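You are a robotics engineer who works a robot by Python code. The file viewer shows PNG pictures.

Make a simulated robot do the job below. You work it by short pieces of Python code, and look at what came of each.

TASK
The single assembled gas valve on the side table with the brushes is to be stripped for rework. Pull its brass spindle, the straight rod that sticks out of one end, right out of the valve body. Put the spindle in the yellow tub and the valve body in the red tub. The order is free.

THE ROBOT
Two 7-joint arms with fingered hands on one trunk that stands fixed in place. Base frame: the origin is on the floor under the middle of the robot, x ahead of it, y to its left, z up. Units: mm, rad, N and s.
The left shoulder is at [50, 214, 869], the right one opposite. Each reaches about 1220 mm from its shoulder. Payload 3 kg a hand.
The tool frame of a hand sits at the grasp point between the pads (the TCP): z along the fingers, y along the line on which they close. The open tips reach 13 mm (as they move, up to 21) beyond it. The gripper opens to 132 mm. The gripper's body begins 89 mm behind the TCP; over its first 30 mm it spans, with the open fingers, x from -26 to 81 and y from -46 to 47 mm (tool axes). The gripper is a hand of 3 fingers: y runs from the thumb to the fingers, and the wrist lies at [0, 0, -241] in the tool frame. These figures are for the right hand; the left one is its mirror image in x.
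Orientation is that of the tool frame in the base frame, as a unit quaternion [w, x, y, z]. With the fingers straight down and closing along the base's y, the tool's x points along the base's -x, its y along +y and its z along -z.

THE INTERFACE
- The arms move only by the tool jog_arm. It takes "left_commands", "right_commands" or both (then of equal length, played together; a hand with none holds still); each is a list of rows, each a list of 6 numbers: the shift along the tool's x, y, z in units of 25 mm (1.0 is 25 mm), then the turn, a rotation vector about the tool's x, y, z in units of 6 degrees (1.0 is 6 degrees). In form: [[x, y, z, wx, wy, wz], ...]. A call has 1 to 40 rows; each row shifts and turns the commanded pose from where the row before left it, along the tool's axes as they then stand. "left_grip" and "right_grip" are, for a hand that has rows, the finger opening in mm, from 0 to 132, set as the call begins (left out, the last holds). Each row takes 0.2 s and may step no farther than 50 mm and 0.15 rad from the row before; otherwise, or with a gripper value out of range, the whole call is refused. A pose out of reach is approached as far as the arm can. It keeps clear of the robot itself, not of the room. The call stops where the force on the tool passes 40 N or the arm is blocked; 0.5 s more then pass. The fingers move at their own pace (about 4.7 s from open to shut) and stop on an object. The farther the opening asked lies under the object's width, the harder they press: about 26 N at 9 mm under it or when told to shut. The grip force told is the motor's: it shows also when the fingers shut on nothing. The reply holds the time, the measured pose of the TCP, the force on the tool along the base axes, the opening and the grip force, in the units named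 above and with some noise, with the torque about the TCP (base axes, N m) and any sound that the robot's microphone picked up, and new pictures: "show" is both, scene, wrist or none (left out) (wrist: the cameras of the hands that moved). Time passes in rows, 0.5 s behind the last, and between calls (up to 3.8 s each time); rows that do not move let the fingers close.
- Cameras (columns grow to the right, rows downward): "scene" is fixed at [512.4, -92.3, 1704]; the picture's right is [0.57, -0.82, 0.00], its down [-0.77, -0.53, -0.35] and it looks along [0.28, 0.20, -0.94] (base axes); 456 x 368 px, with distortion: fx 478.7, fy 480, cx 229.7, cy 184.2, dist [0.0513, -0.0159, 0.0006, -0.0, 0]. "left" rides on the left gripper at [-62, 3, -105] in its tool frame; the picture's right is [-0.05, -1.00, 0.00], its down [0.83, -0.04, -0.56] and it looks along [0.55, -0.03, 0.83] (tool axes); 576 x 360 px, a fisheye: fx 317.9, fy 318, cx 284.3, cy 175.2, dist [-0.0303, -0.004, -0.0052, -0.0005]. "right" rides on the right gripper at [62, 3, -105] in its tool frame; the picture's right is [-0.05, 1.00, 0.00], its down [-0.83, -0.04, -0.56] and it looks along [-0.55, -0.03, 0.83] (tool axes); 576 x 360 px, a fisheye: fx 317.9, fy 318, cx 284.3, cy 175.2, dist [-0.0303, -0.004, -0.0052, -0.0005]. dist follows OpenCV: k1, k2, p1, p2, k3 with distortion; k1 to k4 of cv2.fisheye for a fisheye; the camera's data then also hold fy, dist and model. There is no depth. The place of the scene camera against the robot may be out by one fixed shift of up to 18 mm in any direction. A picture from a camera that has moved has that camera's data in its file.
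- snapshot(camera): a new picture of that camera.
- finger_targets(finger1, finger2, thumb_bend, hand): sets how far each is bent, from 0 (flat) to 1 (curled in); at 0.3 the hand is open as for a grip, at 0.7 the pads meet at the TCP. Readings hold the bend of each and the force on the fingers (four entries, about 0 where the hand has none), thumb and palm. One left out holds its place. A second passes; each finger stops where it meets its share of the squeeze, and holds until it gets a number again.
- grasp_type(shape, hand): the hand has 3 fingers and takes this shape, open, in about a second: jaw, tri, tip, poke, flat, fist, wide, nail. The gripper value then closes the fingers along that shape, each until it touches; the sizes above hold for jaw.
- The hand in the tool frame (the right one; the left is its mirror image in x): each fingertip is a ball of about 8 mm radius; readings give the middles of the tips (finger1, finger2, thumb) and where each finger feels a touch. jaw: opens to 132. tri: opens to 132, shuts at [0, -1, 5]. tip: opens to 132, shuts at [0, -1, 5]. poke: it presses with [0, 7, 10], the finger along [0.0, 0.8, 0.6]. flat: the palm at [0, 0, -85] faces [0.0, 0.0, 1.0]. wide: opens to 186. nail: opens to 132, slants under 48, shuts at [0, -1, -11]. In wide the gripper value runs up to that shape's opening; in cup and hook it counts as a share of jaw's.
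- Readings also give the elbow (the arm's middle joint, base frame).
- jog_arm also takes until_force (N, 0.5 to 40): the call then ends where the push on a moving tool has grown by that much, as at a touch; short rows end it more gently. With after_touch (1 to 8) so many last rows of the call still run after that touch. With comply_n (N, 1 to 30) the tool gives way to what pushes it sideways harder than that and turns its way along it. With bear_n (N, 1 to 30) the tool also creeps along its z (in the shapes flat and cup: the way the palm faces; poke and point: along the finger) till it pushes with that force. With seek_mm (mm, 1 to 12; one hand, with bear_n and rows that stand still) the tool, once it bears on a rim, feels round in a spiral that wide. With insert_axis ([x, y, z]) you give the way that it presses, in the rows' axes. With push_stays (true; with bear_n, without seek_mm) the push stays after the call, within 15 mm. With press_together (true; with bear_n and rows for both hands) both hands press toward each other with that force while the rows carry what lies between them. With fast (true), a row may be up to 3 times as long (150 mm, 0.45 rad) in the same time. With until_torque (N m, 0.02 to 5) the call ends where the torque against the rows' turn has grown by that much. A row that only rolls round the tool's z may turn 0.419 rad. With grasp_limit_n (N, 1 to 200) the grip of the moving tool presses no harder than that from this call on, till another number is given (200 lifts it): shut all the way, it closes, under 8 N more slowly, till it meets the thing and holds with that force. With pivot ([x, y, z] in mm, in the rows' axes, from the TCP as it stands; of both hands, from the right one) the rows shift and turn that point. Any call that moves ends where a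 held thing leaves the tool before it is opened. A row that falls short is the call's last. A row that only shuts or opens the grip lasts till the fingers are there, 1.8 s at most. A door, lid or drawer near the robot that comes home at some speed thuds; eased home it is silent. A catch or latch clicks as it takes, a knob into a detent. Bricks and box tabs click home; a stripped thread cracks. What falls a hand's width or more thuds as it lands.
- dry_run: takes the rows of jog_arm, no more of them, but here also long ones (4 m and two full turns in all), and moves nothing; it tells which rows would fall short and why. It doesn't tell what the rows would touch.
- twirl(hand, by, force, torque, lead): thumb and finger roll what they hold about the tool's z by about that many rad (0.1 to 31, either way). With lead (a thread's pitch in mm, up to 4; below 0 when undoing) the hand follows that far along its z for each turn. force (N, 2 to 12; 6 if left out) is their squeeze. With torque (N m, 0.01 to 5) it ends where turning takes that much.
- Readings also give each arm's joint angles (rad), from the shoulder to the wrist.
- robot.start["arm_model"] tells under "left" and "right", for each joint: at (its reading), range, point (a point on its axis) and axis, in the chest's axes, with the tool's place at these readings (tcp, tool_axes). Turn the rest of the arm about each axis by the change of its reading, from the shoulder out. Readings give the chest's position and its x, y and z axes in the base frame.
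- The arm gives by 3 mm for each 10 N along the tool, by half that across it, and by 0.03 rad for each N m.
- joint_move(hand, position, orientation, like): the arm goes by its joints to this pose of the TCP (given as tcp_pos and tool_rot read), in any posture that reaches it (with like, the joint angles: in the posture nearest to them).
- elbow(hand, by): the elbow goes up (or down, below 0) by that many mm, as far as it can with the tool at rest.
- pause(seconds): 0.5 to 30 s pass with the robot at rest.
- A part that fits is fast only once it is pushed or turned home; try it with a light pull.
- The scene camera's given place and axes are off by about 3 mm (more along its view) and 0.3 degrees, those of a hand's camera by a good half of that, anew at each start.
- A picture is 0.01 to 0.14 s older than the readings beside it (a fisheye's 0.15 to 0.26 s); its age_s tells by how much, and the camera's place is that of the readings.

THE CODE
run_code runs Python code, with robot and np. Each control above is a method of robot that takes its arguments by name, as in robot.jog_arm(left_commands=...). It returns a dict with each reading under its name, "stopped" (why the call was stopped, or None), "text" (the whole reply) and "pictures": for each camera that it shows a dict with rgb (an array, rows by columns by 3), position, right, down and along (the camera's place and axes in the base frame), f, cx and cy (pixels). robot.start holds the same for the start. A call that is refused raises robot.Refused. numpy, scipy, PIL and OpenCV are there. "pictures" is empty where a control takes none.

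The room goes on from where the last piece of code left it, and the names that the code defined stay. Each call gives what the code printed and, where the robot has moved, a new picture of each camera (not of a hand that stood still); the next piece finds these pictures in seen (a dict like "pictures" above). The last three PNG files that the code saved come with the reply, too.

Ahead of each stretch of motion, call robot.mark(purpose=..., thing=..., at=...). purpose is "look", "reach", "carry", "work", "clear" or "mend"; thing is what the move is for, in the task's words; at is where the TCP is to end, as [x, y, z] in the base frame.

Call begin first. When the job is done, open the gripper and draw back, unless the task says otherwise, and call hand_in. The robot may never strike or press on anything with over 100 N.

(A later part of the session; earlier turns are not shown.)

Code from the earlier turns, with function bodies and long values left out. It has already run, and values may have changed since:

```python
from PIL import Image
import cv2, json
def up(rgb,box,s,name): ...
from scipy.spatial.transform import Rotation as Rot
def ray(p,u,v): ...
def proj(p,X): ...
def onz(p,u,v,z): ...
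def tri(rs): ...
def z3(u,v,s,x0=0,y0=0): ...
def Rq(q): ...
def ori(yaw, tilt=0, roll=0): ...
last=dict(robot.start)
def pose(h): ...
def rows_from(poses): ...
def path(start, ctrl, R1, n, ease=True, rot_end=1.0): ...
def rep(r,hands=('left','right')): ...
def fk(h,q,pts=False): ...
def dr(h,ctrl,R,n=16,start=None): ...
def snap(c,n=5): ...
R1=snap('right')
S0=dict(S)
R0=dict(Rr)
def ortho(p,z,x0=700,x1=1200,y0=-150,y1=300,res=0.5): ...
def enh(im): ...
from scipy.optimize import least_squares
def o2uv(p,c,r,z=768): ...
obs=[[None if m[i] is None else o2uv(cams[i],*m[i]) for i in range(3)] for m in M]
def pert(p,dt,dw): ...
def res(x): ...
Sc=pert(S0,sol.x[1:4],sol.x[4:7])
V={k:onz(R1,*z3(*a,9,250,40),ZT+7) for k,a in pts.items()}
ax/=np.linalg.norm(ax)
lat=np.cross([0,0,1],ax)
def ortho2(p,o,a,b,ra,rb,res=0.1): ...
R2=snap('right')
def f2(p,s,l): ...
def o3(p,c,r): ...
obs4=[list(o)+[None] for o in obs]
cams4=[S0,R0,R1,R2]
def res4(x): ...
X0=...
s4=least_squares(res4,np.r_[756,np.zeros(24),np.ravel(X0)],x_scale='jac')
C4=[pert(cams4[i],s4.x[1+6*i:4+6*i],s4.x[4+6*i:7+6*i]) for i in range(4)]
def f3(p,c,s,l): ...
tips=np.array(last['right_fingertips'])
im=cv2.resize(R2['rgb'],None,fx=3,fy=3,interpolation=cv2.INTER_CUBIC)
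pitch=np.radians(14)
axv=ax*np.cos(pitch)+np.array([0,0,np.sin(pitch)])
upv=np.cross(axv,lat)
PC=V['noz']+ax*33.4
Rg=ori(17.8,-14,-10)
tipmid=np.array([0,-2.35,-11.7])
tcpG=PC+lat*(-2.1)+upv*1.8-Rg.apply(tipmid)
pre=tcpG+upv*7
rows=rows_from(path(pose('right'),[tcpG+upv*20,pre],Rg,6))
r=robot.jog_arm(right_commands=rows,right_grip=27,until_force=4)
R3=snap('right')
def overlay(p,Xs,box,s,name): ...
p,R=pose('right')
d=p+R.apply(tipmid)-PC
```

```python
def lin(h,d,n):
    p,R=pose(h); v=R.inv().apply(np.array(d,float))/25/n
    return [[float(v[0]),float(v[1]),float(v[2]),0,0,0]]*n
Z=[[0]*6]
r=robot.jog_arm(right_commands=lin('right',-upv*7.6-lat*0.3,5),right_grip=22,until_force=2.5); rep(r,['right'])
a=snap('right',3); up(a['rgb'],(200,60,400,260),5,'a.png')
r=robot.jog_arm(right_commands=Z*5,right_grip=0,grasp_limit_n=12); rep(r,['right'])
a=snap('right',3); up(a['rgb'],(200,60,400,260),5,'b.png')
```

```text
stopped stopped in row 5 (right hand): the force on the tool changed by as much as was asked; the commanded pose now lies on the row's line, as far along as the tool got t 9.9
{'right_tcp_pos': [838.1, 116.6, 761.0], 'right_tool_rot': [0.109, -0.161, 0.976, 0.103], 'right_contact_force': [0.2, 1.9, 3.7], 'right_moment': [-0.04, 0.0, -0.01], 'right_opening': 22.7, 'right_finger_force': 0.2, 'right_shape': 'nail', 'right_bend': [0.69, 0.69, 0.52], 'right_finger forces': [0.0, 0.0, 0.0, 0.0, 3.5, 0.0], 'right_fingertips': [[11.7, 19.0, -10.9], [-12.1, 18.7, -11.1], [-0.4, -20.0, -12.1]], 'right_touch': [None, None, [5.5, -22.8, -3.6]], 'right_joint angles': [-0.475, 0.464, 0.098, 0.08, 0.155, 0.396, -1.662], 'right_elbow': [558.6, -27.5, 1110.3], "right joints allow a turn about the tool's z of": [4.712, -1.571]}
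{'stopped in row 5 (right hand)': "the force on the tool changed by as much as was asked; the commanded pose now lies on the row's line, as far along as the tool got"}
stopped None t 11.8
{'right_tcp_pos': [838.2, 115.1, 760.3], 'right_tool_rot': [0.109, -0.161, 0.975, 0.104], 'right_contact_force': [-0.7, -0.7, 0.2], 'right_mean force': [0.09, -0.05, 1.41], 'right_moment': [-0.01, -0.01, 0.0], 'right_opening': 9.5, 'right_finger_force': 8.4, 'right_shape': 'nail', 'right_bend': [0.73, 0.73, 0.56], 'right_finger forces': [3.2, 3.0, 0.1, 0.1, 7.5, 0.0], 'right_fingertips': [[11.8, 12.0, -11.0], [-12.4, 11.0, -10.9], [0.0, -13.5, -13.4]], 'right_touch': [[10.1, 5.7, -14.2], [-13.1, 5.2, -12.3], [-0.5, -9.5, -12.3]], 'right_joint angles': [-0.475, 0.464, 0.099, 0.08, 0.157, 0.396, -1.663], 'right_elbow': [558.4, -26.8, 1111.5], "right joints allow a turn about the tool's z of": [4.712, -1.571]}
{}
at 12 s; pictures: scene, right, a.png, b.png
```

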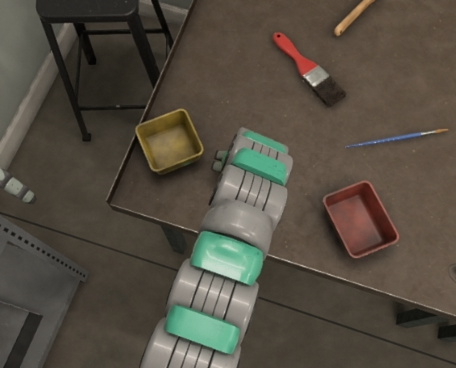

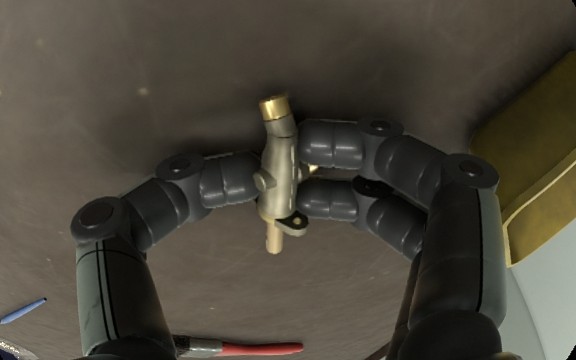

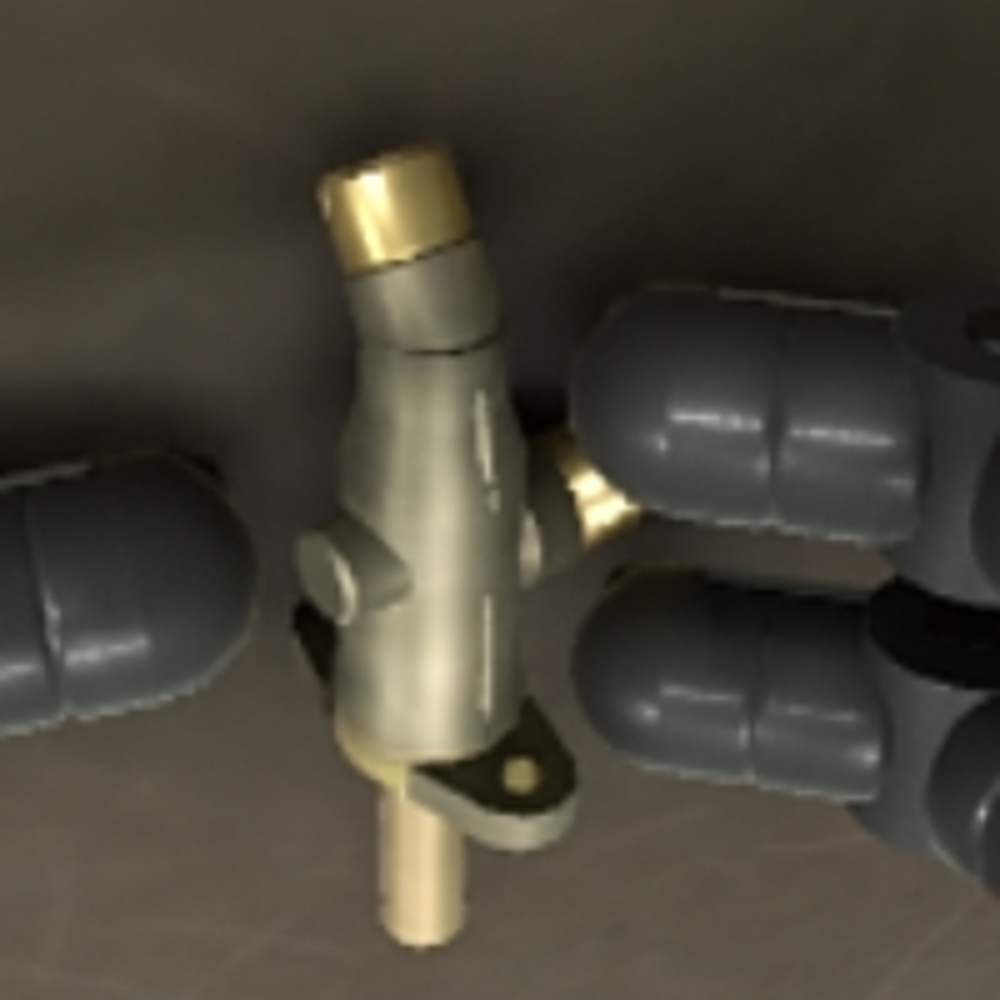

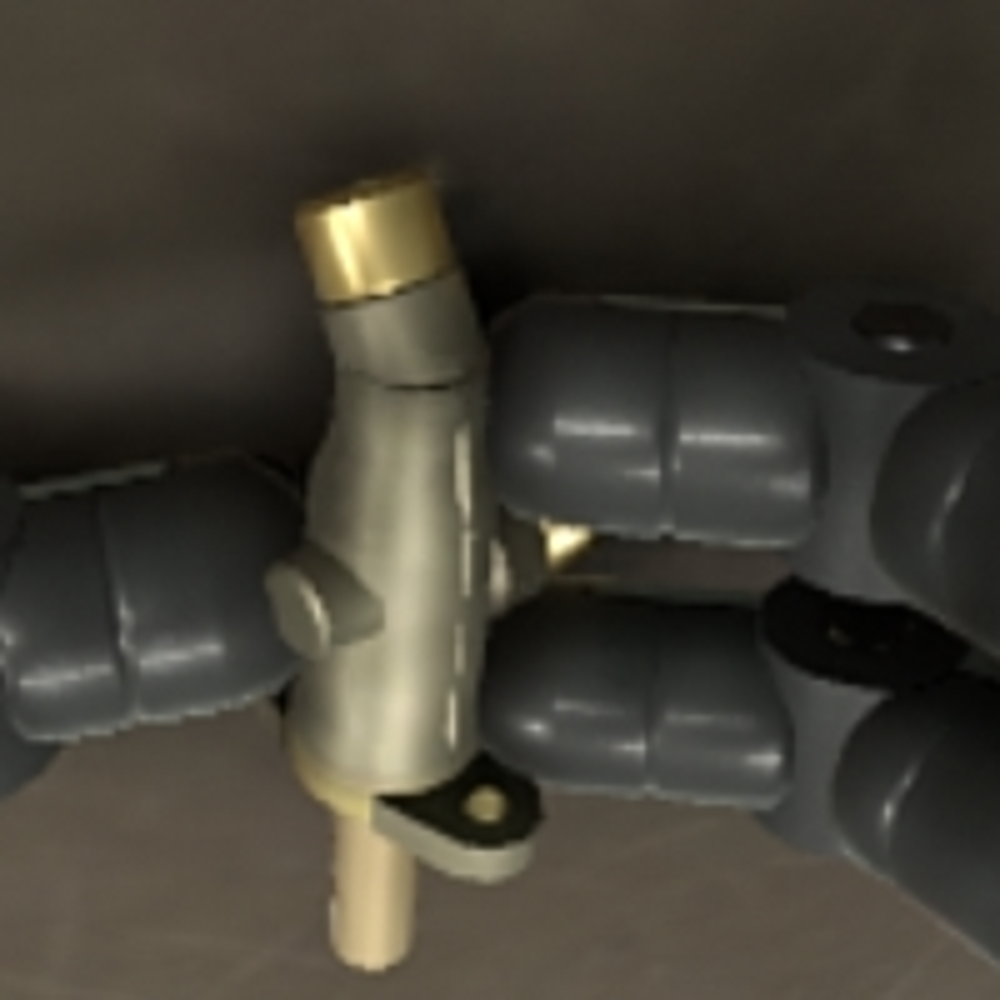

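```python
def toolray(h,pic,u,v):
    p,R=pose(h); o,d=ray(pic,u,v); return R.inv().apply(o-p),R.inv().apply(d)
Rc=snap('right',3)
for n,uv,x in [('fDIP',(378,126),20),('fPIP',(465,168),21),('tDIP',(178,165),9),('tPIP',(93,213),10)]:
    o,d=toolray('right',Rc,*uv); print(n,o+d*(x-o[0])/d[0])
for n,uv in [('tip',(371,940)),('bodyend',(378,745)),('ring',(410,345))]:
    o,d=toolray('right',Rc,*z3(*uv,5,200,60)); print(n,[o+d*(z-o[2])/d[2] for z in(-11,-14,-17)])
def left_ori(a,zhint,cross=45,skew=34):
    # a: spindle direction (base). zhint: rough direction of the left fingers.
    c,s=np.radians(cross),np.radians(skew)
    dL=np.array([np.cos(s)*np.sin(c),-np.sin(s)*np.sin(c),np.cos(c)])
    return Rot.align_vectors([-a,zhint],[dL,[0,0,1.]],weights=[np.inf,1])[0]
PIN=np.array([5.9,-0.5,1.])
for psi,tl,rl,zh,Hp in [(70,-12,10,(0.3,0,-1),(775,20,850)),(65,-12,8,(0.3,-.1,-1),(775,30,850)),(55,-12,0,(0.4,-.3,-1),(770,30,850))]:
    RH=ori(psi,tl,rl); a=RH.apply([-1,0,0]); pin=np.array(Hp)+RH.apply([-33,-1,-14])
    LH=left_ori(a,np.array(zh)/np.linalg.norm(zh)); lp=pin-LH.apply(PIN)
    print(psi,'zR',RH.apply([0,0,1]),'zL',LH.apply([0,0,1]),'xL',LH.apply([1,0,0]),lp,np.degrees((pose('left')[1].inv()*LH).magnitude()))
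    rr=rows_from(path(pose('right'),[pose('right')[0]+[0,0,70],Hp],RH,12))+Z*8
    ll=rows_from(path(pose('left'),[lp+a*120+[0,0,60],lp],LH,20))
    print(robot.dry_run(right_commands=rr,left_commands=ll)['text'])
```

```text
fDIP [ 20.     28.597 -16.729]
fPIP [ 21.     45.566 -43.761]
tDIP [  9.    -37.043 -16.201]
tPIP [ 10.    -58.066 -42.523]
tip [array([-37.038,  -8.022, -11.   ]), array([-33.861,  -7.702, -14.   ]), array([-30.684,  -7.382, -17.   ])]
bodyend [array([-15.522,  -5.854, -11.   ]), array([-13.041,  -5.603, -14.   ]), array([-10.56 ,  -5.353, -17.   ])]
ring [array([ 17.508,  -1.472, -11.   ]), array([ 18.921,  -1.363, -14.   ]), array([ 20.334,  -1.255, -17.   ])]
70 zR [ 0.233  0.133 -0.963] zL [-0.008 -0.583 -0.813] xL [-0.881 -0.381  0.282] [788.655  51.288 869.414] 41.75719647070966
every row is in reach
left fingertips at the last pose, as now bent (base frame): [[765.0, 106.0, 825.0], [744.0, 97.0, 832.0], [825.0, -4.0, 905.0]]
right fingertips at the last pose, as now bent (base frame): [[758.0, 13.0, 855.0], [767.0, 34.0, 860.0], [785.0, 14.0, 864.0]]
65 zR [ 0.213  0.128 -0.969] zL [-0.038 -0.591 -0.806] xL [-0.921 -0.293  0.258] [791.819  59.714 869.573] 39.64069133148293
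every row is in reach
left fingertips at the last pose, as now bent (base frame): [[775.0, 116.0, 824.0], [753.0, 109.0, 830.0], [822.0, 1.0, 907.0]]
right fingertips at the last pose, as now bent (base frame): [[758.0, 24.0, 856.0], [768.0, 45.0, 861.0], [785.0, 23.0, 864.0]]
55 zR [ 0.119  0.17  -0.978] zL [-0.057 -0.644 -0.762] xL [-0.987 -0.076  0.139] [793.473  54.958 870.183] 40.44289966052903
every row is in reach
left fingertips at the last pose, as now bent (base frame): [[795.0, 109.0, 819.0], [771.0, 107.0, 822.0], [805.0, -4.0, 915.0]]
right fingertips at the last pose, as now bent (base frame): [[753.0, 26.0, 857.0], [767.0, 44.0, 862.0], [780.0, 20.0, 862.0]]
at 12 s; pictures: scene
```

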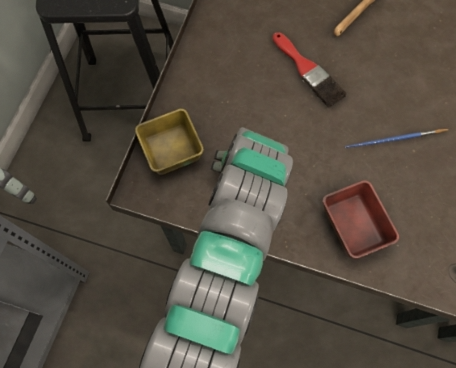

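```python
def seg(a,b,r,n=8): return [(*(np.array(a)*(1-t)+np.array(b)*t),r) for t in np.linspace(0,1,n)]
def handmodel(mirror,shape,op):
    S_=[]
    if shape=='nail': f=[(8+op/2,-11),(25+op/2,-17),(44+op/3,-44),(34,-88)]; t=[(-8.5-op/2,-12.5),(-32-op/2,-16),(-55-op/3,-42),(-34,-88)]
    else: f=[(8+op/2,5),(17+op/2,-13),(36+op/3,-41),(34,-88)]; t=[(-8.5-op/2,4),(-21-op/2,-16),(-46-op/3,-41),(-34,-88)]
    for x,c,r0 in((12,f,8),(-12,f,8),(0,t,8.5)):
        for i in range(3): S_+=seg((x,*c[i]),(x,*c[i+1]),r0+[0,1.5,3][i])
    nf=len(S_)
    S_+=seg((0,-22,-112),(0,22,-112),36,4)+seg((30,0,-112),(66,0,-112),24,4)+seg((0,0,-150),(0,0,-180),45,3)+seg((0,0,-215),(0,0,-260),65,3)
    S_=np.array(S_)
    if mirror: S_[:,0]*=-1
    return S_,nf
def clear(pR,RR,pL,RL,opL=14,shL='jaw'):
    A,n=handmodel(False,'nail',9);B,_=handmodel(True,shL,opL)
    D=np.linalg.norm((RR.apply(A[:,:3])+pR)[:,None]-(RL.apply(B[:,:3])+pL)[None],axis=2)-A[:,3][:,None]-B[:,3][None]
    return round(D[:n,:n].min(),1),round(min(D[n:].min(),D[:,n:].min()),1)
aR=np.array([-60,-6.6,9.]);aR/=np.linalg.norm(aR); tipR=np.array([-41,-8,-7.])
RH=ori(58,-20,5);Hp=np.array([772,25,845.]); a=RH.apply(aR); pin=Hp+RH.apply(tipR-8*aR); print(a,RH.apply([0,0,1]))
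dn=np.array([0,0,-1.]);dn-=a*(a@dn);dn/=np.linalg.norm(dn)
for cross in(60,45,30):
  for phi in(-40,-20,0,20,40,60):
    zh=Rot.from_rotvec(-a*np.radians(phi)).apply(dn)
    LH=left_ori(a,zh,cross); lp=pin-LH.apply(PIN)
    print(cross,phi,LH.apply([0,0,1]),clear(Hp,RH,lp,LH),round(np.degrees((pose('left')[1].inv()*LH).magnitude())),dr('left',[lp+a*40],LH)[:60])
```

```text
[0.617 0.759 0.207] [ 0.254  0.243 -0.936]
60 -40 [-0.654  0.078 -0.753] (np.float64(9.7), np.float64(45.5)) 48 left hand would fall short: row 9, 10, 11, 12, 13, 14, 15, 1
60 -20 [-0.432 -0.062 -0.9  ] (np.float64(8.5), np.float64(33.3)) 31 left hand would fall short: row 10, 11, 12, 13, 14, 15, 16 (
60 0 [-0.195 -0.241 -0.951] (np.float64(8.8), np.float64(24.9)) 21 left hand would fall short: row 11, 12, 13, 14, 15, 16 (row 
60 20 [ 0.028 -0.436 -0.9  ] (np.float64(10.3), np.float64(14.5)) 26 left hand would fall short: row 11, 12, 13, 14, 15, 16 (row 
60 40 [ 0.21  -0.624 -0.753] (np.float64(11.9), np.float64(11.2)) 42 left hand would fall short: row 12, 13, 14, 15, 16 (row 12: 
60 60 [ 0.33  -0.783 -0.527] (np.float64(13.8), np.float64(13.5)) 60 left hand would fall short: row 12, 13, 14, 15, 16 (row 12: 
45 -40 [-0.718 -0.163 -0.676] (np.float64(8.3), np.float64(57.0)) 56 left hand would fall short: row 8, 9, 10, 11, 12, 13, 14, 15
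45 -20 [-0.537 -0.278 -0.796] (np.float64(7.1), np.float64(55.0)) 42 left hand would fall short: row 9, 10, 11, 12, 13, 14, 15, 1
45 0 [-0.344 -0.423 -0.838] (np.float64(7.4), np.float64(37.9)) 35 left hand would fall short: row 11, 12, 13, 14, 15, 16 (row 
45 20 [-0.162 -0.583 -0.796] (np.float64(9.1), np.float64(25.4)) 37 left hand would fall short: row 11, 12, 13, 14, 15, 16 (row 
45 40 [-0.013 -0.736 -0.676] (np.float64(11.8), np.float64(22.0)) 48 left hand would fall short: row 12, 13, 14, 15, 16 (row 12: 
45 60 [ 0.085 -0.866 -0.492] (np.float64(14.1), np.float64(24.5)) 64 left hand would fall short: row 12, 13, 14, 15, 16 (row 12: 
30 -40 [-0.734 -0.394 -0.554] (np.float64(7.1), np.float64(58.3)) 67 left hand would fall short: row 7, 8, 9, 10, 11, 12, 13, 14,
30 -20 [-0.606 -0.474 -0.639] (np.float64(5.8), np.float64(62.1)) 55 left hand would fall short: row 8, 9, 10, 11, 12, 13, 14, 15
30 0 [-0.469 -0.577 -0.668] (np.float64(6.0), np.float64(49.1)) 49 left hand would fall short: row 10, 11, 12, 13, 14, 15, 16 (
30 20 [-0.34  -0.69  -0.639] (np.float64(7.7), np.float64(37.7)) 50 left hand would fall short: row 11, 12, 13, 14, 15, 16 (row 
30 40 [-0.235 -0.799 -0.554] (np.float64(10.5), np.float64(33.5)) 58 left hand would fall short: row 12, 13, 14, 15, 16 (row 12: 
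30 60 [-0.165 -0.89  -0.424] (np.float64(13.7), np.float64(35.7)) 71 left hand would fall short: row 12, 13, 14, 15, 16 (row 12:
at 12 s; pictures: scene
```

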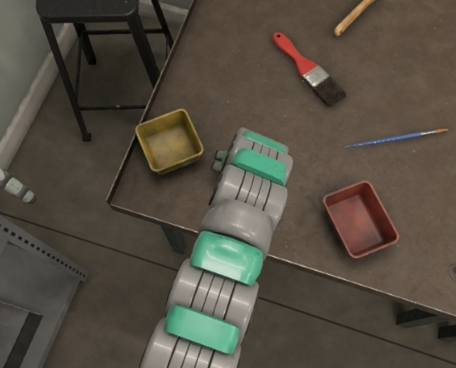

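```python
for psi,tl,Hp in[(75,-24,(752,25,840)),(80,-24,(755,25,840))]:
  RH=ori(psi,tl,3);Hp=np.array(Hp,float); a=RH.apply(aR); pin=Hp+RH.apply(tipR-8*aR); print(a,RH.apply([0,0,1]),pin,dr('right',[pose('right')[0]+[0,0,70],Hp],RH))
  dn=np.array([0,0,-1.]);dn-=a*(a@dn);dn/=np.linalg.norm(dn)
  for cross in(55,45):
    for phi in(20,35,50):
      zh=Rot.from_rotvec(-a*np.radians(phi)).apply(dn)
      LH=left_ori(a,zh,cross); lp=pin-LH.apply(PIN); w=lp+a*50-241*LH.apply([0,0,1])
      print(cross,phi,LH.apply([0,0,1]),clear(Hp,RH,lp,LH),round(np.degrees((pose('left')[1].inv()*LH).magnitude())),round(np.hypot(w[0]-50,w[1]-214)),dr('left',[lp+a*50],LH)[:60])
```

```text
[0.359 0.893 0.271] [ 0.156  0.379 -0.912] [765.404  49.15  861.281] every row is in reach
55 20 [ 0.132 -0.424 -0.896] (np.float64(10.2), np.float64(16.9)) 33 707 left hand would fall short: row 12, 13, 14, 15, 16 (row 12: 
55 35 [ 0.298 -0.519 -0.801] (np.float64(11.7), np.float64(14.4)) 39 667 left hand would fall short: row 12, 13, 14, 15, 16 (row 12: 
55 50 [ 0.429 -0.614 -0.662] (np.float64(13.1), np.float64(15.8)) 49 636 left hand would fall short: row 13, 14, 15, 16 (row 13: the 
45 20 [ 0.037 -0.555 -0.831] (np.float64(9.4), np.float64(24.5)) 38 730 left hand would fall short: row 12, 13, 14, 15, 16 (row 12: 
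45 35 [ 0.181 -0.638 -0.749] (np.float64(11.4), np.float64(21.9)) 43 696 left hand would fall short: row 12, 13, 14, 15, 16 (row 12: 
45 50 [ 0.294 -0.72  -0.629] (np.float64(13.4), np.float64(23.1)) 51 670 left hand would fall short: row 13, 14, 15, 16 (row 13: the 
[0.28  0.921 0.271] [ 0.122  0.391 -0.912] [766.248  50.226 861.281] every row is in reach
55 20 [ 0.168 -0.411 -0.896] (np.float64(10.2), np.float64(16.9)) 36 695 left hand would fall short: row 12, 13, 14, 15, 16 (row 12: 
55 35 [ 0.342 -0.491 -0.801] (np.float64(11.7), np.float64(14.4)) 41 653 left hand would fall short: row 12, 13, 14, 15, 16 (row 12: 
55 50 [ 0.481 -0.575 -0.662] (np.float64(13.1), np.float64(15.8)) 50 619 left hand would fall short: row 13, 14, 15, 16 (row 13: the 
45 20 [ 0.086 -0.55  -0.831] (np.float64(9.4), np.float64(24.5)) 40 715 left hand would fall short: row 12, 13, 14, 15, 16 (row 12: 
45 35 [ 0.236 -0.619 -0.749] (np.float64(11.4), np.float64(21.9)) 44 679 left hand would fall short: row 12, 13, 14, 15, 16 (row 12: 
45 50 [ 0.356 -0.691 -0.629] (np.float64(13.4), np.float64(23.1)) 51 652 left hand would fall short: row 13, 14, 15, 16 (row 13: the
at 12 s; pictures: scene
```

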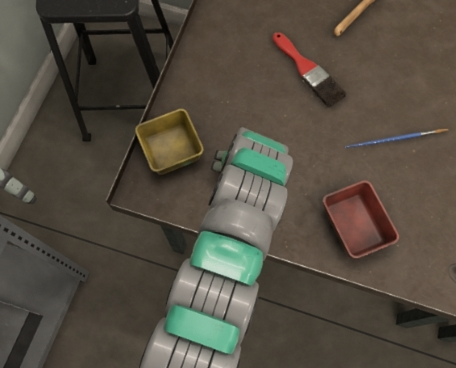

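```python
print(dr('left',[lp+a*50],LH))
def both(Hp,RH,lp,LH,a):
    rr=rows_from(path(pose('right'),[pose('right')[0]+[0,0,70],Hp],RH,10))+Z*12
    ps=path(pose('left'),[lp+a*70],LH,16); ps+=path(ps[-1],[lp],LH,6)[1:]
    return robot.dry_run(right_commands=rr,left_commands=rows_from(ps))['text'].split('\n')[0]
for psi,tl,Hp in[(65,-24,(765,25,840)),(72,-26,(770,25,840))]:
  RH=ori(psi,tl,3);Hp=np.array(Hp,float); a=RH.apply(aR); pin=Hp+RH.apply(tipR-8*aR); print(a,RH.apply([0,0,1]),pin)
  dn=np.array([0,0,-1.]);dn-=a*(a@dn);dn/=np.linalg.norm(dn)
  for cross in(50,40):
    for phi in(10,20,35):
      zh=Rot.from_rotvec(-a*np.radians(phi)).apply(dn)
      LH=left_ori(a,zh,cross); lp=pin-LH.apply(PIN); w=lp+a*50-241*LH.apply([0,0,1])
      print(cross,phi,LH.apply([0,0,1]),clear(Hp,RH,lp,LH),round(np.hypot(w[0]-50,w[1]-214)),both(Hp,RH,lp,LH,a)[:170])
```

```text
left hand would fall short: row 13, 14, 15, 16 (row 13: the arm would meet the other arm; short by 17.0 mm and 0.035 rad; no clear posture reaches the last pose from here)
[0.509 0.817 0.271] [ 0.219  0.346 -0.912] [782.394  46.455 861.281]
50 10 [-0.106 -0.422 -0.9  ] (np.float64(8.8), np.float64(25.6)) 789 left hand would fall short: row 16 (row 16: joint 6 at its end (1 is at the shoulder); short by 12.0 mm and 0.017 rad; no clear posture reaches the last pose from here)
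50 20 [-0.002 -0.498 -0.867] (np.float64(9.8), np.float64(20.6)) 764 every row is in reach
50 35 [ 0.136 -0.613 -0.778] (np.float64(11.8), np.float64(18.1)) 731 every row is in reach
40 10 [-0.204 -0.54  -0.817] (np.float64(7.9), np.float64(33.2)) 813 left hand would fall short: row 13, 14, 15, 16 (row 13: joint 6 at its end (1 is at the shoulder); short by 4.0 mm and 0.0 rad; no clear posture reaches the last pose fro
40 20 [-0.117 -0.604 -0.789] (np.float64(8.9), np.float64(28.5)) 792 left hand would fall short: row 16 (row 16: joint 6 at its end (1 is at the shoulder); short by 14.0 mm and 0.017 rad; no clear posture reaches the last pose from here)
40 35 [-0.001 -0.7   -0.714] (np.float64(11.0), np.float64(25.8)) 765 every row is in reach
[0.402 0.864 0.304] [ 0.185  0.4   -0.898] [784.415  47.693 862.203]
50 10 [-0.041 -0.404 -0.914] (np.float64(8.8), np.float64(25.4)) 770 every row is in reach
50 20 [ 0.071 -0.468 -0.881] (np.float64(9.8), np.float64(20.5)) 743 every row is in reach
50 35 [ 0.22  -0.568 -0.793] (np.float64(11.8), np.float64(18.1)) 707 every row is in reach
40 10 [-0.126 -0.534 -0.836] (np.float64(7.9), np.float64(33.1)) 790 left hand would fall short: row 16 (row 16: joint 6 at its end (1 is at the shoulder); short by 11.0 mm and 0.017 rad; no clear posture reaches the last pose from here)
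40 20 [-0.031 -0.588 -0.808] (np.float64(9.0), np.float64(28.4)) 768 every row is in reach
40 35 [ 0.094 -0.672 -0.734] (np.float64(11.0), np.float64(25.8)) 739 every row is in reach
at 12 s; pictures: scene
```

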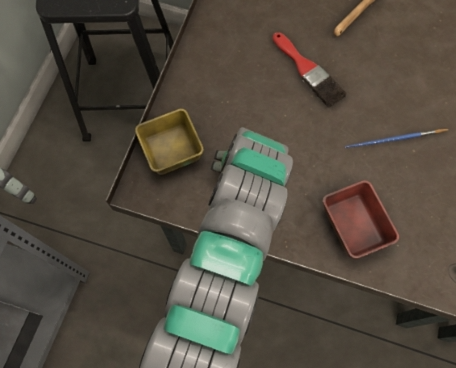

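```python
r=robot.jog_arm(right_commands=Z*2,right_grip=0,grasp_limit_n=200); rep(r,['right'])
a_=snap('right',3); up(a_['rgb'],(200,60,400,260),5,'b.png')
```

```text
stopped None t 12.6
{'right_tcp_pos': [838.1, 115.3, 760.1], 'right_tool_rot': [0.109, -0.161, 0.975, 0.104], 'right_contact_force': [-0.4, -0.4, -0.3], 'right_mean force': [0.02, -0.15, 0.5], 'right_moment': [-0.02, 0.01, 0.03], 'right_opening': 7.4, 'right_finger_force': 17.8, 'right_shape': 'nail', 'right_bend': [0.74, 0.74, 0.89], 'right_finger forces': [7.4, 8.3, 0.1, 0.1, 15.2, 0.0], 'right_fingertips': [[11.4, 10.4, -10.6], [-12.4, 10.6, -12.0], [0.2, -13.4, -12.3]], 'right_touch': [[10.1, 5.5, -13.3], [-10.1, 4.8, -11.8], [-0.3, -7.4, -13.9]], 'right_joint angles': [-0.475, 0.464, 0.099, 0.08, 0.157, 0.396, -1.663], 'right_elbow': [558.4, -26.8, 1111.5], "right joints allow a turn about the tool's z of": [4.712, -1.571]}
{}
at 13 s; pictures: scene, b.png
```

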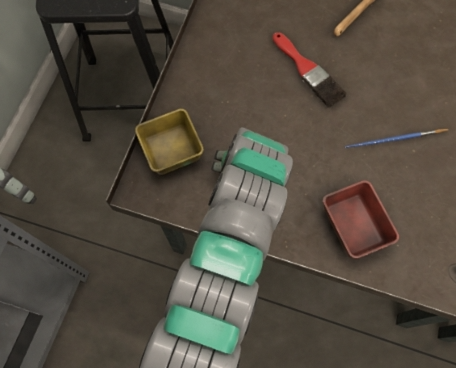

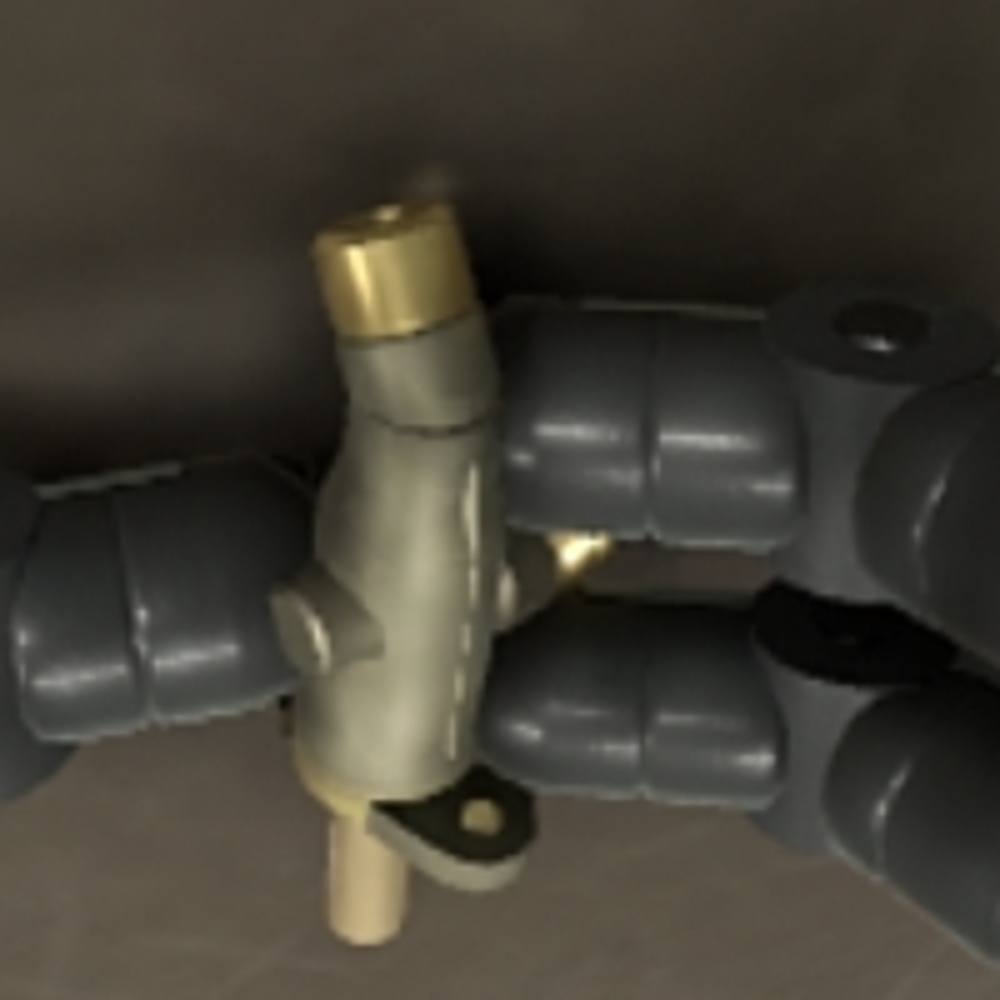

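```python
robot.mark(purpose='carry',thing='gas valve',at=[770,25,845])
rows=lin('right',[0,0,3],1)+lin('right',[-2,-2,21],3)
r=robot.jog_arm(right_commands=rows); rep(r,['right'])
Rc=snap('right',5); up(Rc['rgb'],(200,60,400,260),5,'b.png')
```

```text
stopped None t 13.9
{'right_tcp_pos': [834.0, 114.3, 782.6], 'right_tool_rot': [0.109, -0.16, 0.976, 0.103], 'right_contact_force': [-0.4, 0.9, -0.5], 'right_moment': [0.02, -0.01, 0.0], 'right_opening': 1.7, 'right_finger_force': 11.6, 'right_shape': 'nail', 'right_bend': [0.77, 0.74, 0.9], 'right_finger forces': [0.8, 14.5, 0.0, 0.1, 14.4, 0.1], 'right_fingertips': [[11.7, 3.3, -12.9], [-12.0, 9.9, -10.3], [-0.3, -9.8, -13.7]], 'right_touch': [[7.5, 6.2, -17.9], [-10.3, 6.3, -11.9], [-3.2, -5.5, -14.0]], 'right_joint angles': [-0.469, 0.449, 0.096, 0.087, 0.148, 0.4, -1.658], 'right_elbow': [557.9, -29.1, 1130.6], "right joints allow a turn about the tool's z of": [4.712, -1.571]}
{}
at 14 s; pictures: scene, right, b.png
```

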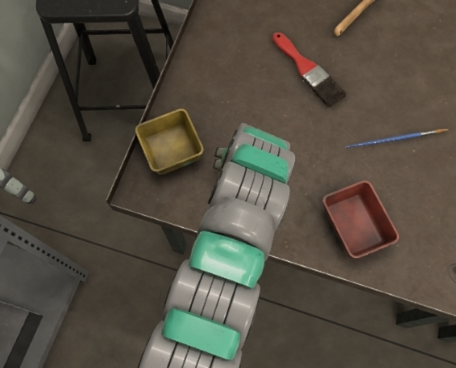

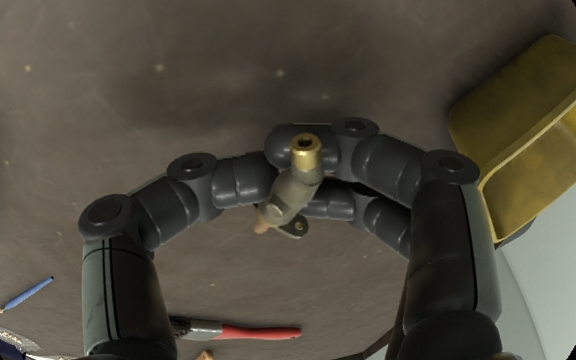

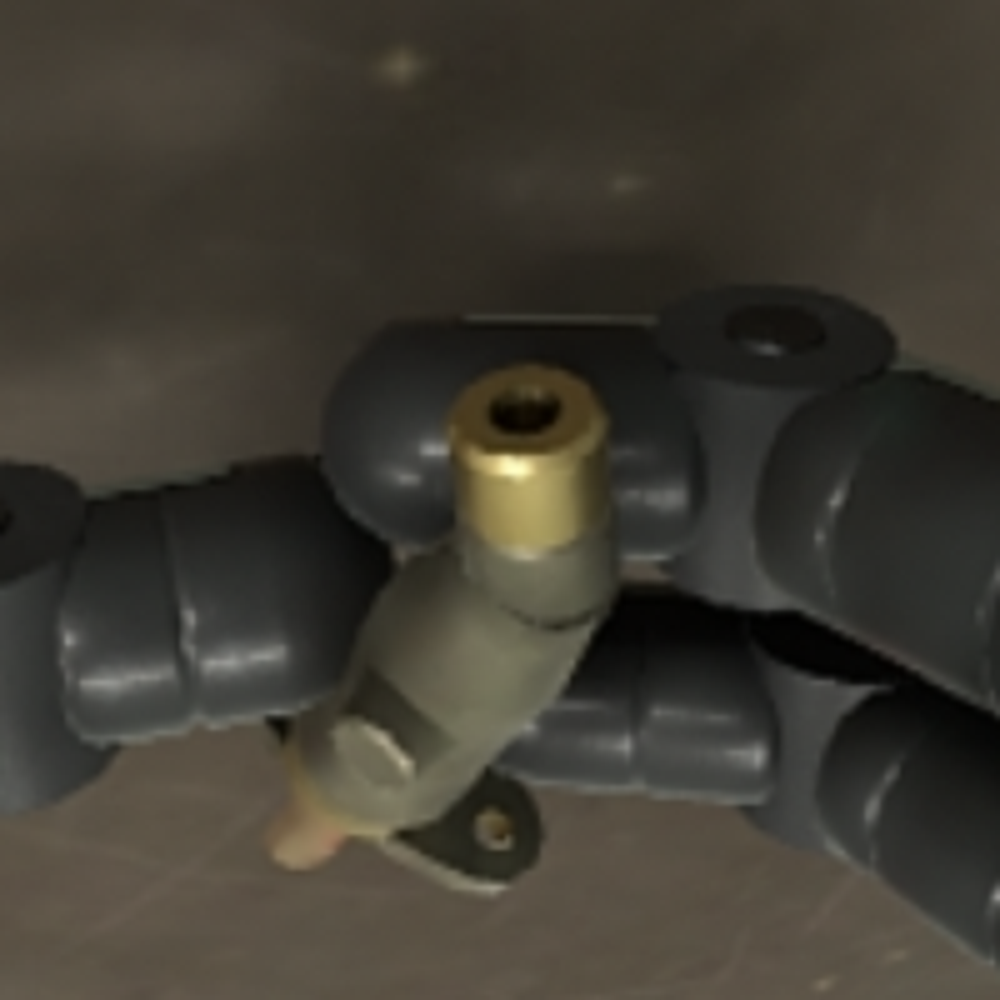

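```python
Rd=snap('right',3)
r=robot.pause(seconds=1.5); rep(r,['right'])
Re=snap('right',5)
Image.fromarray(np.hstack([cv2.resize(q['rgb'][110:260,230:350],None,fx=4,fy=4,interpolation=cv2.INTER_CUBIC) for q in (Rc,Rd,Re)])).save('a.png')
up(Re['rgb'],(230,110,350,260),8,'b.png')
```

```text
stopped None t 15.4
{'right_tcp_pos': [835.3, 113.9, 782.4], 'right_tool_rot': [0.109, -0.16, 0.976, 0.103], 'right_contact_force': [0.2, -0.5, -0.8], 'right_mean force': [-0.17, 0.1, -0.37], 'right_moment': [0.02, 0.03, 0.01], 'right_opening': 1.0, 'right_finger_force': 11.9, 'right_shape': 'nail', 'right_bend': [0.76, 0.73, 0.89], 'right_finger forces': [0.3, 12.1, 0.0, 0.0, 11.3, 0.0], 'right_fingertips': [[11.7, 4.7, -11.8], [-12.0, 9.9, -10.3], [0.6, -9.5, -12.3]], 'right_touch': [[5.4, 7.3, -16.4], [-8.8, 5.7, -11.7], [-3.3, -5.0, -13.9]], 'right_joint angles': [-0.469, 0.449, 0.096, 0.087, 0.148, 0.401, -1.658], 'right_elbow': [556.0, -30.7, 1128.0]}
{}
at 15 s; pictures: scene, a.png, b.png
```

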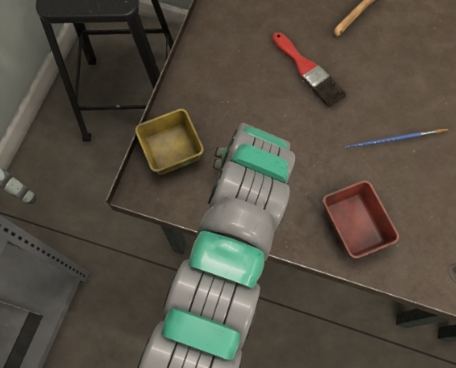

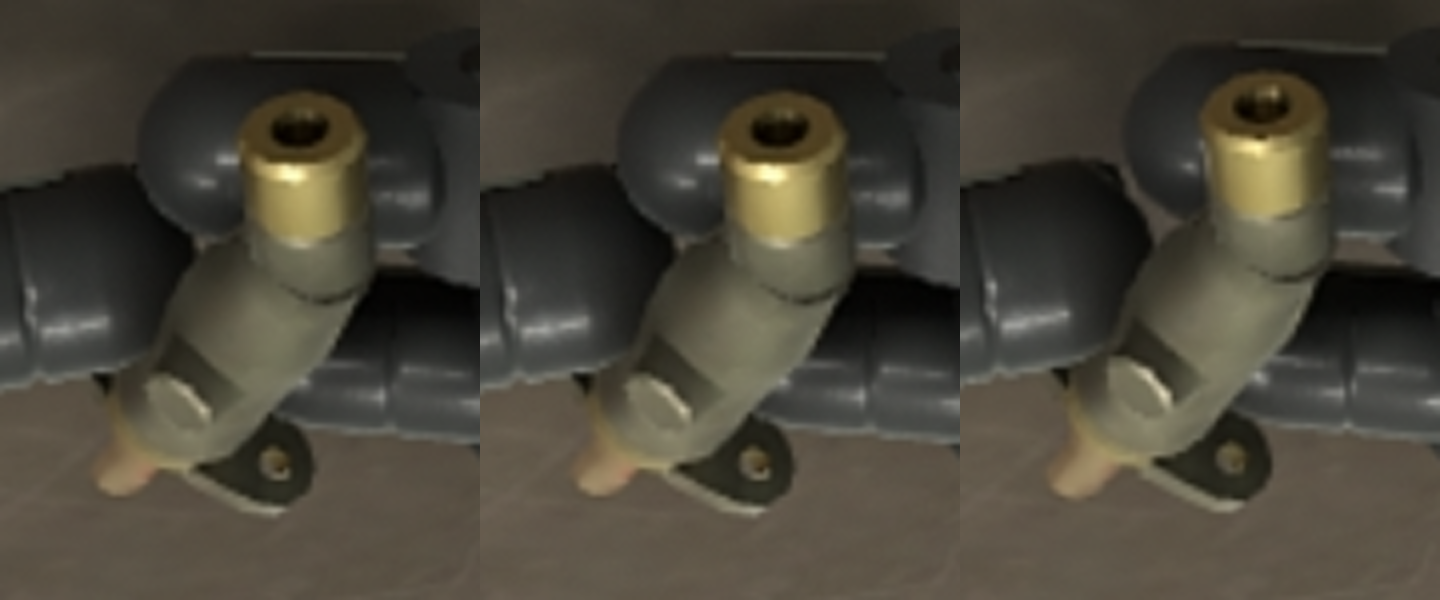

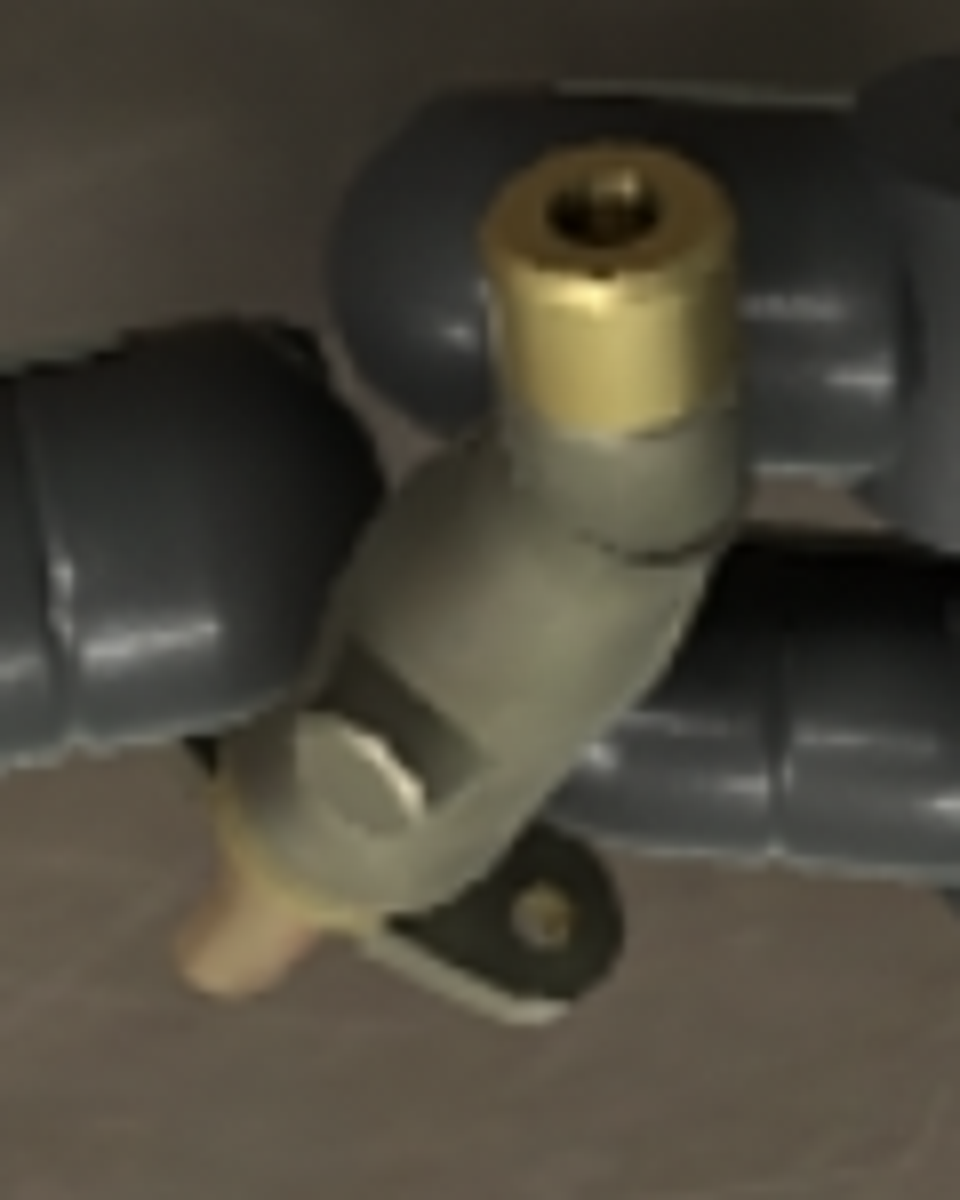

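```python
c0=np.array([-6,0.3,-13.])
oT,dT=toolray('right',Re,*z3(232,958,8,230,110)); oG,dG=toolray('right',Re,*z3(625,465,8,230,110)); oB,dB=toolray('right',Re,*z3(358,788,8,230,110))
for t in range(135,160,3):
    T=oT+dT*t; a_=(T-c0)/np.linalg.norm(T-c0)
    Xg,eg=tri([(c0,a_),(oG,dG)]); Xb,eb=tri([(c0,a_),(oB,dB)])
    print(t,T,a_,'ring',round((Xg-c0)@a_,1),round(eg[0],2),'bodyend',round((Xb-c0)@a_,1),'tip',round((T-c0)@a_,1))
```

```text
135 [-29.975 -13.64   -7.791] [-0.85  -0.494  0.185] ring -12.8 0.16 bodyend 12.2 tip 28.2
138 [-32.02  -13.982  -5.622] [-0.851 -0.467  0.241] ring -13.4 0.16 bodyend 13.1 tip 30.6
141 [-34.064 -14.324  -3.453] [-0.849 -0.442  0.289] ring -14.0 0.16 bodyend 13.9 tip 33.1
144 [-36.109 -14.666  -1.285] [-0.846 -0.42   0.329] ring -14.7 0.15 bodyend 14.8 tip 35.6
147 [-38.154 -15.007   0.884] [-0.841 -0.4    0.363] ring -15.3 0.15 bodyend 15.7 tip 38.2
150 [-40.198 -15.349   3.052] [-0.836 -0.383  0.393] ring -15.9 0.15 bodyend 16.6 tip 40.9
153 [-42.243 -15.691   5.221] [-0.831 -0.367  0.418] ring -16.5 0.15 bodyend 17.5 tip 43.6
156 [-44.287 -16.033   7.39 ] [-0.826 -0.352  0.44 ] ring -17.1 0.15 bodyend 18.4 tip 46.4
159 [-46.332 -16.375   9.558] [-0.821 -0.339  0.459] ring -17.7 0.15 bodyend 19.3 tip 49.1
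at 15 s; pictures: none, as the robot has not moved
```

```python
aR=np.array([-0.80,-0.38,0.46]);aR/=np.linalg.norm(aR); tipR=np.array([-41,-15.5,4.])
for psi,tl,rl,Hp in[(85,-28,8,(760,20,850)),(85,-28,0,(760,20,850)),(90,-30,0,(760,20,850))]:
  RH=ori(psi,tl,rl);Hp=np.array(Hp,float); a=RH.apply(aR); pin=Hp+RH.apply(tipR-8*aR); print(psi,a,RH.apply([0,0,1]),pin)
  dn=np.array([0,0,-1.]);dn-=a*(a@dn);dn/=np.linalg.norm(dn)
  for cross in(65,50):
    for phi in(10,20,35):
      zh=Rot.from_rotvec(-a*np.radians(phi)).apply(dn)
      LH=left_ori(a,zh,cross,36); lp=pin-LH.apply(PIN); w=lp+a*50-241*LH.apply([0,0,1])
      print(cross,phi,LH.apply([0,0,1]),clear(Hp,RH,lp,LH),round(np.hypot(w[0]-50,w[1]-214)),both(Hp,RH,lp,LH,a)[:130])
```

```text
85 [0.518 0.855 0.02 ] [ 0.179  0.451 -0.874] [774.932  48.678 867.495]
65 10 [-0.075 -0.428 -0.901] (np.float64(10.1), np.float64(29.6)) 774 every row is in reach
65 20 [ 0.055 -0.507 -0.86 ] (np.float64(10.7), np.float64(27.9)) 743 every row is in reach
65 35 [ 0.234 -0.618 -0.751] (np.float64(12.4), np.float64(29.9)) 700 every row is in reach
50 10 [-0.211 -0.606 -0.767] (np.float64(10.3), np.float64(41.6)) 807 left hand would fall short: row 14, 15, 16 (row 14: joint 6 at its end (1 is at the shoulder); short by 18.0 mm and 0.035 rad; no 
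50 20 [-0.101 -0.673 -0.733] (np.float64(11.1), np.float64(40.1)) 782 every row is in reach
50 35 [ 0.05  -0.767 -0.64 ] (np.float64(13.0), np.float64(41.7)) 747 every row is in reach
85 [ 0.46   0.887 -0.031] [ 0.041  0.468 -0.883] [775.081  49.483 865.962]
65 10 [-0.067 -0.472 -0.879] (np.float64(10.4), np.float64(28.2)) 769 every row is in reach
65 20 [ 0.069 -0.541 -0.838] (np.float64(11.3), np.float64(28.1)) 737 every row is in reach
65 35 [ 0.257 -0.634 -0.729] (np.float64(13.3), np.float64(32.2)) 692 every row is in reach
50 10 [-0.188 -0.652 -0.734] (np.float64(10.8), np.float64(40.4)) 799 left hand would fall short: row 15, 16 (row 15: joint 6 at its end (1 is at the shoulder); short by 18.0 mm and 0.035 rad; no clea
50 20 [-0.073 -0.711 -0.7  ] (np.float64(11.8), np.float64(40.3)) 773 every row is in reach
50 35 [ 0.086 -0.79  -0.608] (np.float64(13.9), np.float64(43.7)) 737 every row is in reach
90 [0.381 0.925 0.002] [ 0.     0.5   -0.866] [772.454  50.11  867.023]
65 10 [-0.015 -0.449 -0.893] (np.float64(10.5), np.float64(28.2)) 750 every row is in reach
65 20 [ 0.126 -0.508 -0.852] (np.float64(11.4), np.float64(28.2)) 716 every row is in reach
65 35 [ 0.32  -0.588 -0.743] (np.float64(13.4), np.float64(32.6)) 670 every row is in reach
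50 10 [-0.121 -0.644 -0.755] (np.float64(10.8), np.float64(40.3)) 777 every row is in reach
50 20 [-0.002 -0.693 -0.721] (np.float64(11.9), np.float64(40.3)) 749 every row is in reach
50 35 [ 0.162 -0.761 -0.629] (np.float64(14.0), np.float64(44.0)) 711 every row is in reach
at 15 s; pictures: scene
```

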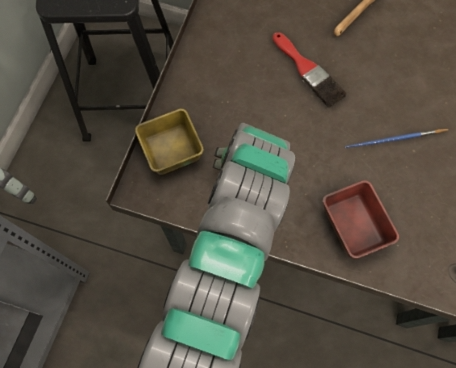

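```python
RH=ori(87,-28,3);Hp=np.array([765,20,822.]); a=RH.apply(aR); pin=Hp+RH.apply(tipR-8*aR)
dn=np.array([0,0,-1.]);dn-=a*(a@dn);dn/=np.linalg.norm(dn)
LH=left_ori(a,Rot.from_rotvec(-a*np.radians(25)).apply(dn),62,36); lp=pin-LH.apply(PIN)
zL=LH.apply([0,0,1]); wait=lp-50*zL+12*a
rr=rows_from(path(pose('right'),[pose('right')[0]+[-15,-20,35],Hp],RH,14))+Z*6
ll=rows_from(path(pose('left'),[wait-130*zL+[-50,40,0],wait],LH,20))
t=robot.dry_run(right_commands=rr,left_commands=ll)['text'];print(t,wait,zL,np.abs(np.array(rr)).max(0))
if t.startswith('every'):
    robot.mark(purpose='reach',thing='brass spindle',at=list(wait))
    r=robot.jog_arm(right_commands=rr,left_commands=ll,left_grip=22); rep(r)
    L1=snap('left');R4=snap('right');S4=snap('scene')
    up(L1['rgb'],(170,40,410,260),5,'a.png');up(R4['rgb'],(170,100,410,320),5,'b.png')
```

```text
every row is in reach
left fingertips at the last pose, as now bent (base frame): [[773.0, 149.0, 829.0], [750.0, 141.0, 832.0], [809.0, 36.0, 921.0]]
right fingertips at the last pose, as now bent (base frame): [[760.0, 4.0, 827.0], [756.0, 26.0, 838.0], [776.0, 13.0, 835.0]] [783.902  93.075 877.98 ] [ 0.116 -0.596 -0.794] [0.406 0.169 0.303 0.211 0.124 1.005]
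stopped None t 21.0
{'left_tcp_pos': [783.9, 92.3, 880.2], 'left_tool_rot': [0.004, -0.174, 0.93, -0.323], 'left_contact_force': [-0.2, -0.6, 0.1], 'left_moment': [0.01, 0.02, 0.01], 'left_opening': 21.1, 'left_finger_force': 0.2, 'left_shape': 'jaw', 'left_bend': [0.63, 0.63, 0.64], 'left_finger forces': [0.0, 0.1, 0.1, 0.1, 0.0, 0.0], 'left_fingertips': [[-11.4, 18.7, 5.3], [11.2, 18.2, 5.0], [-0.2, -20.1, 4.3]], 'left_joint angles': [-0.052, 0.333, 0.127, 0.234, 0.555, 0.408, 1.571], 'left_elbow': [528.9, 267.7, 1227.8], "left joints allow a turn about the tool's z of": [4.538, -1.396]}
{'right_tcp_pos': [766.5, 19.1, 821.8], 'right_tool_rot': [0.193, -0.664, 0.706, 0.152], 'right_contact_force': [0.6, 0.3, -0.5], 'right_moment': [-0.01, 0.0, 0.0], 'right_opening': 0.0, 'right_finger_force': 18.3, 'right_shape': 'nail', 'right_bend': [0.78, 0.79, 0.87], 'right_finger forces': [0.0, 0.0, 0.1, 0.0, 0.1, 0.0], 'right_fingertips': [[11.6, 0.4, -13.3], [-12.7, -1.0, -12.7], [0.2, -3.7, -12.6]], 'right_joint angles': [0.737, 0.44, -0.56, 0.035, 0.67, 0.436, -2.78], 'right_elbow': [525.4, -222.1, 1119.8], "right joints allow a turn about the tool's z of": [6.109, -0.349]}
{}
at 21 s; pictures: scene, right, left, a.png, b.png
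```

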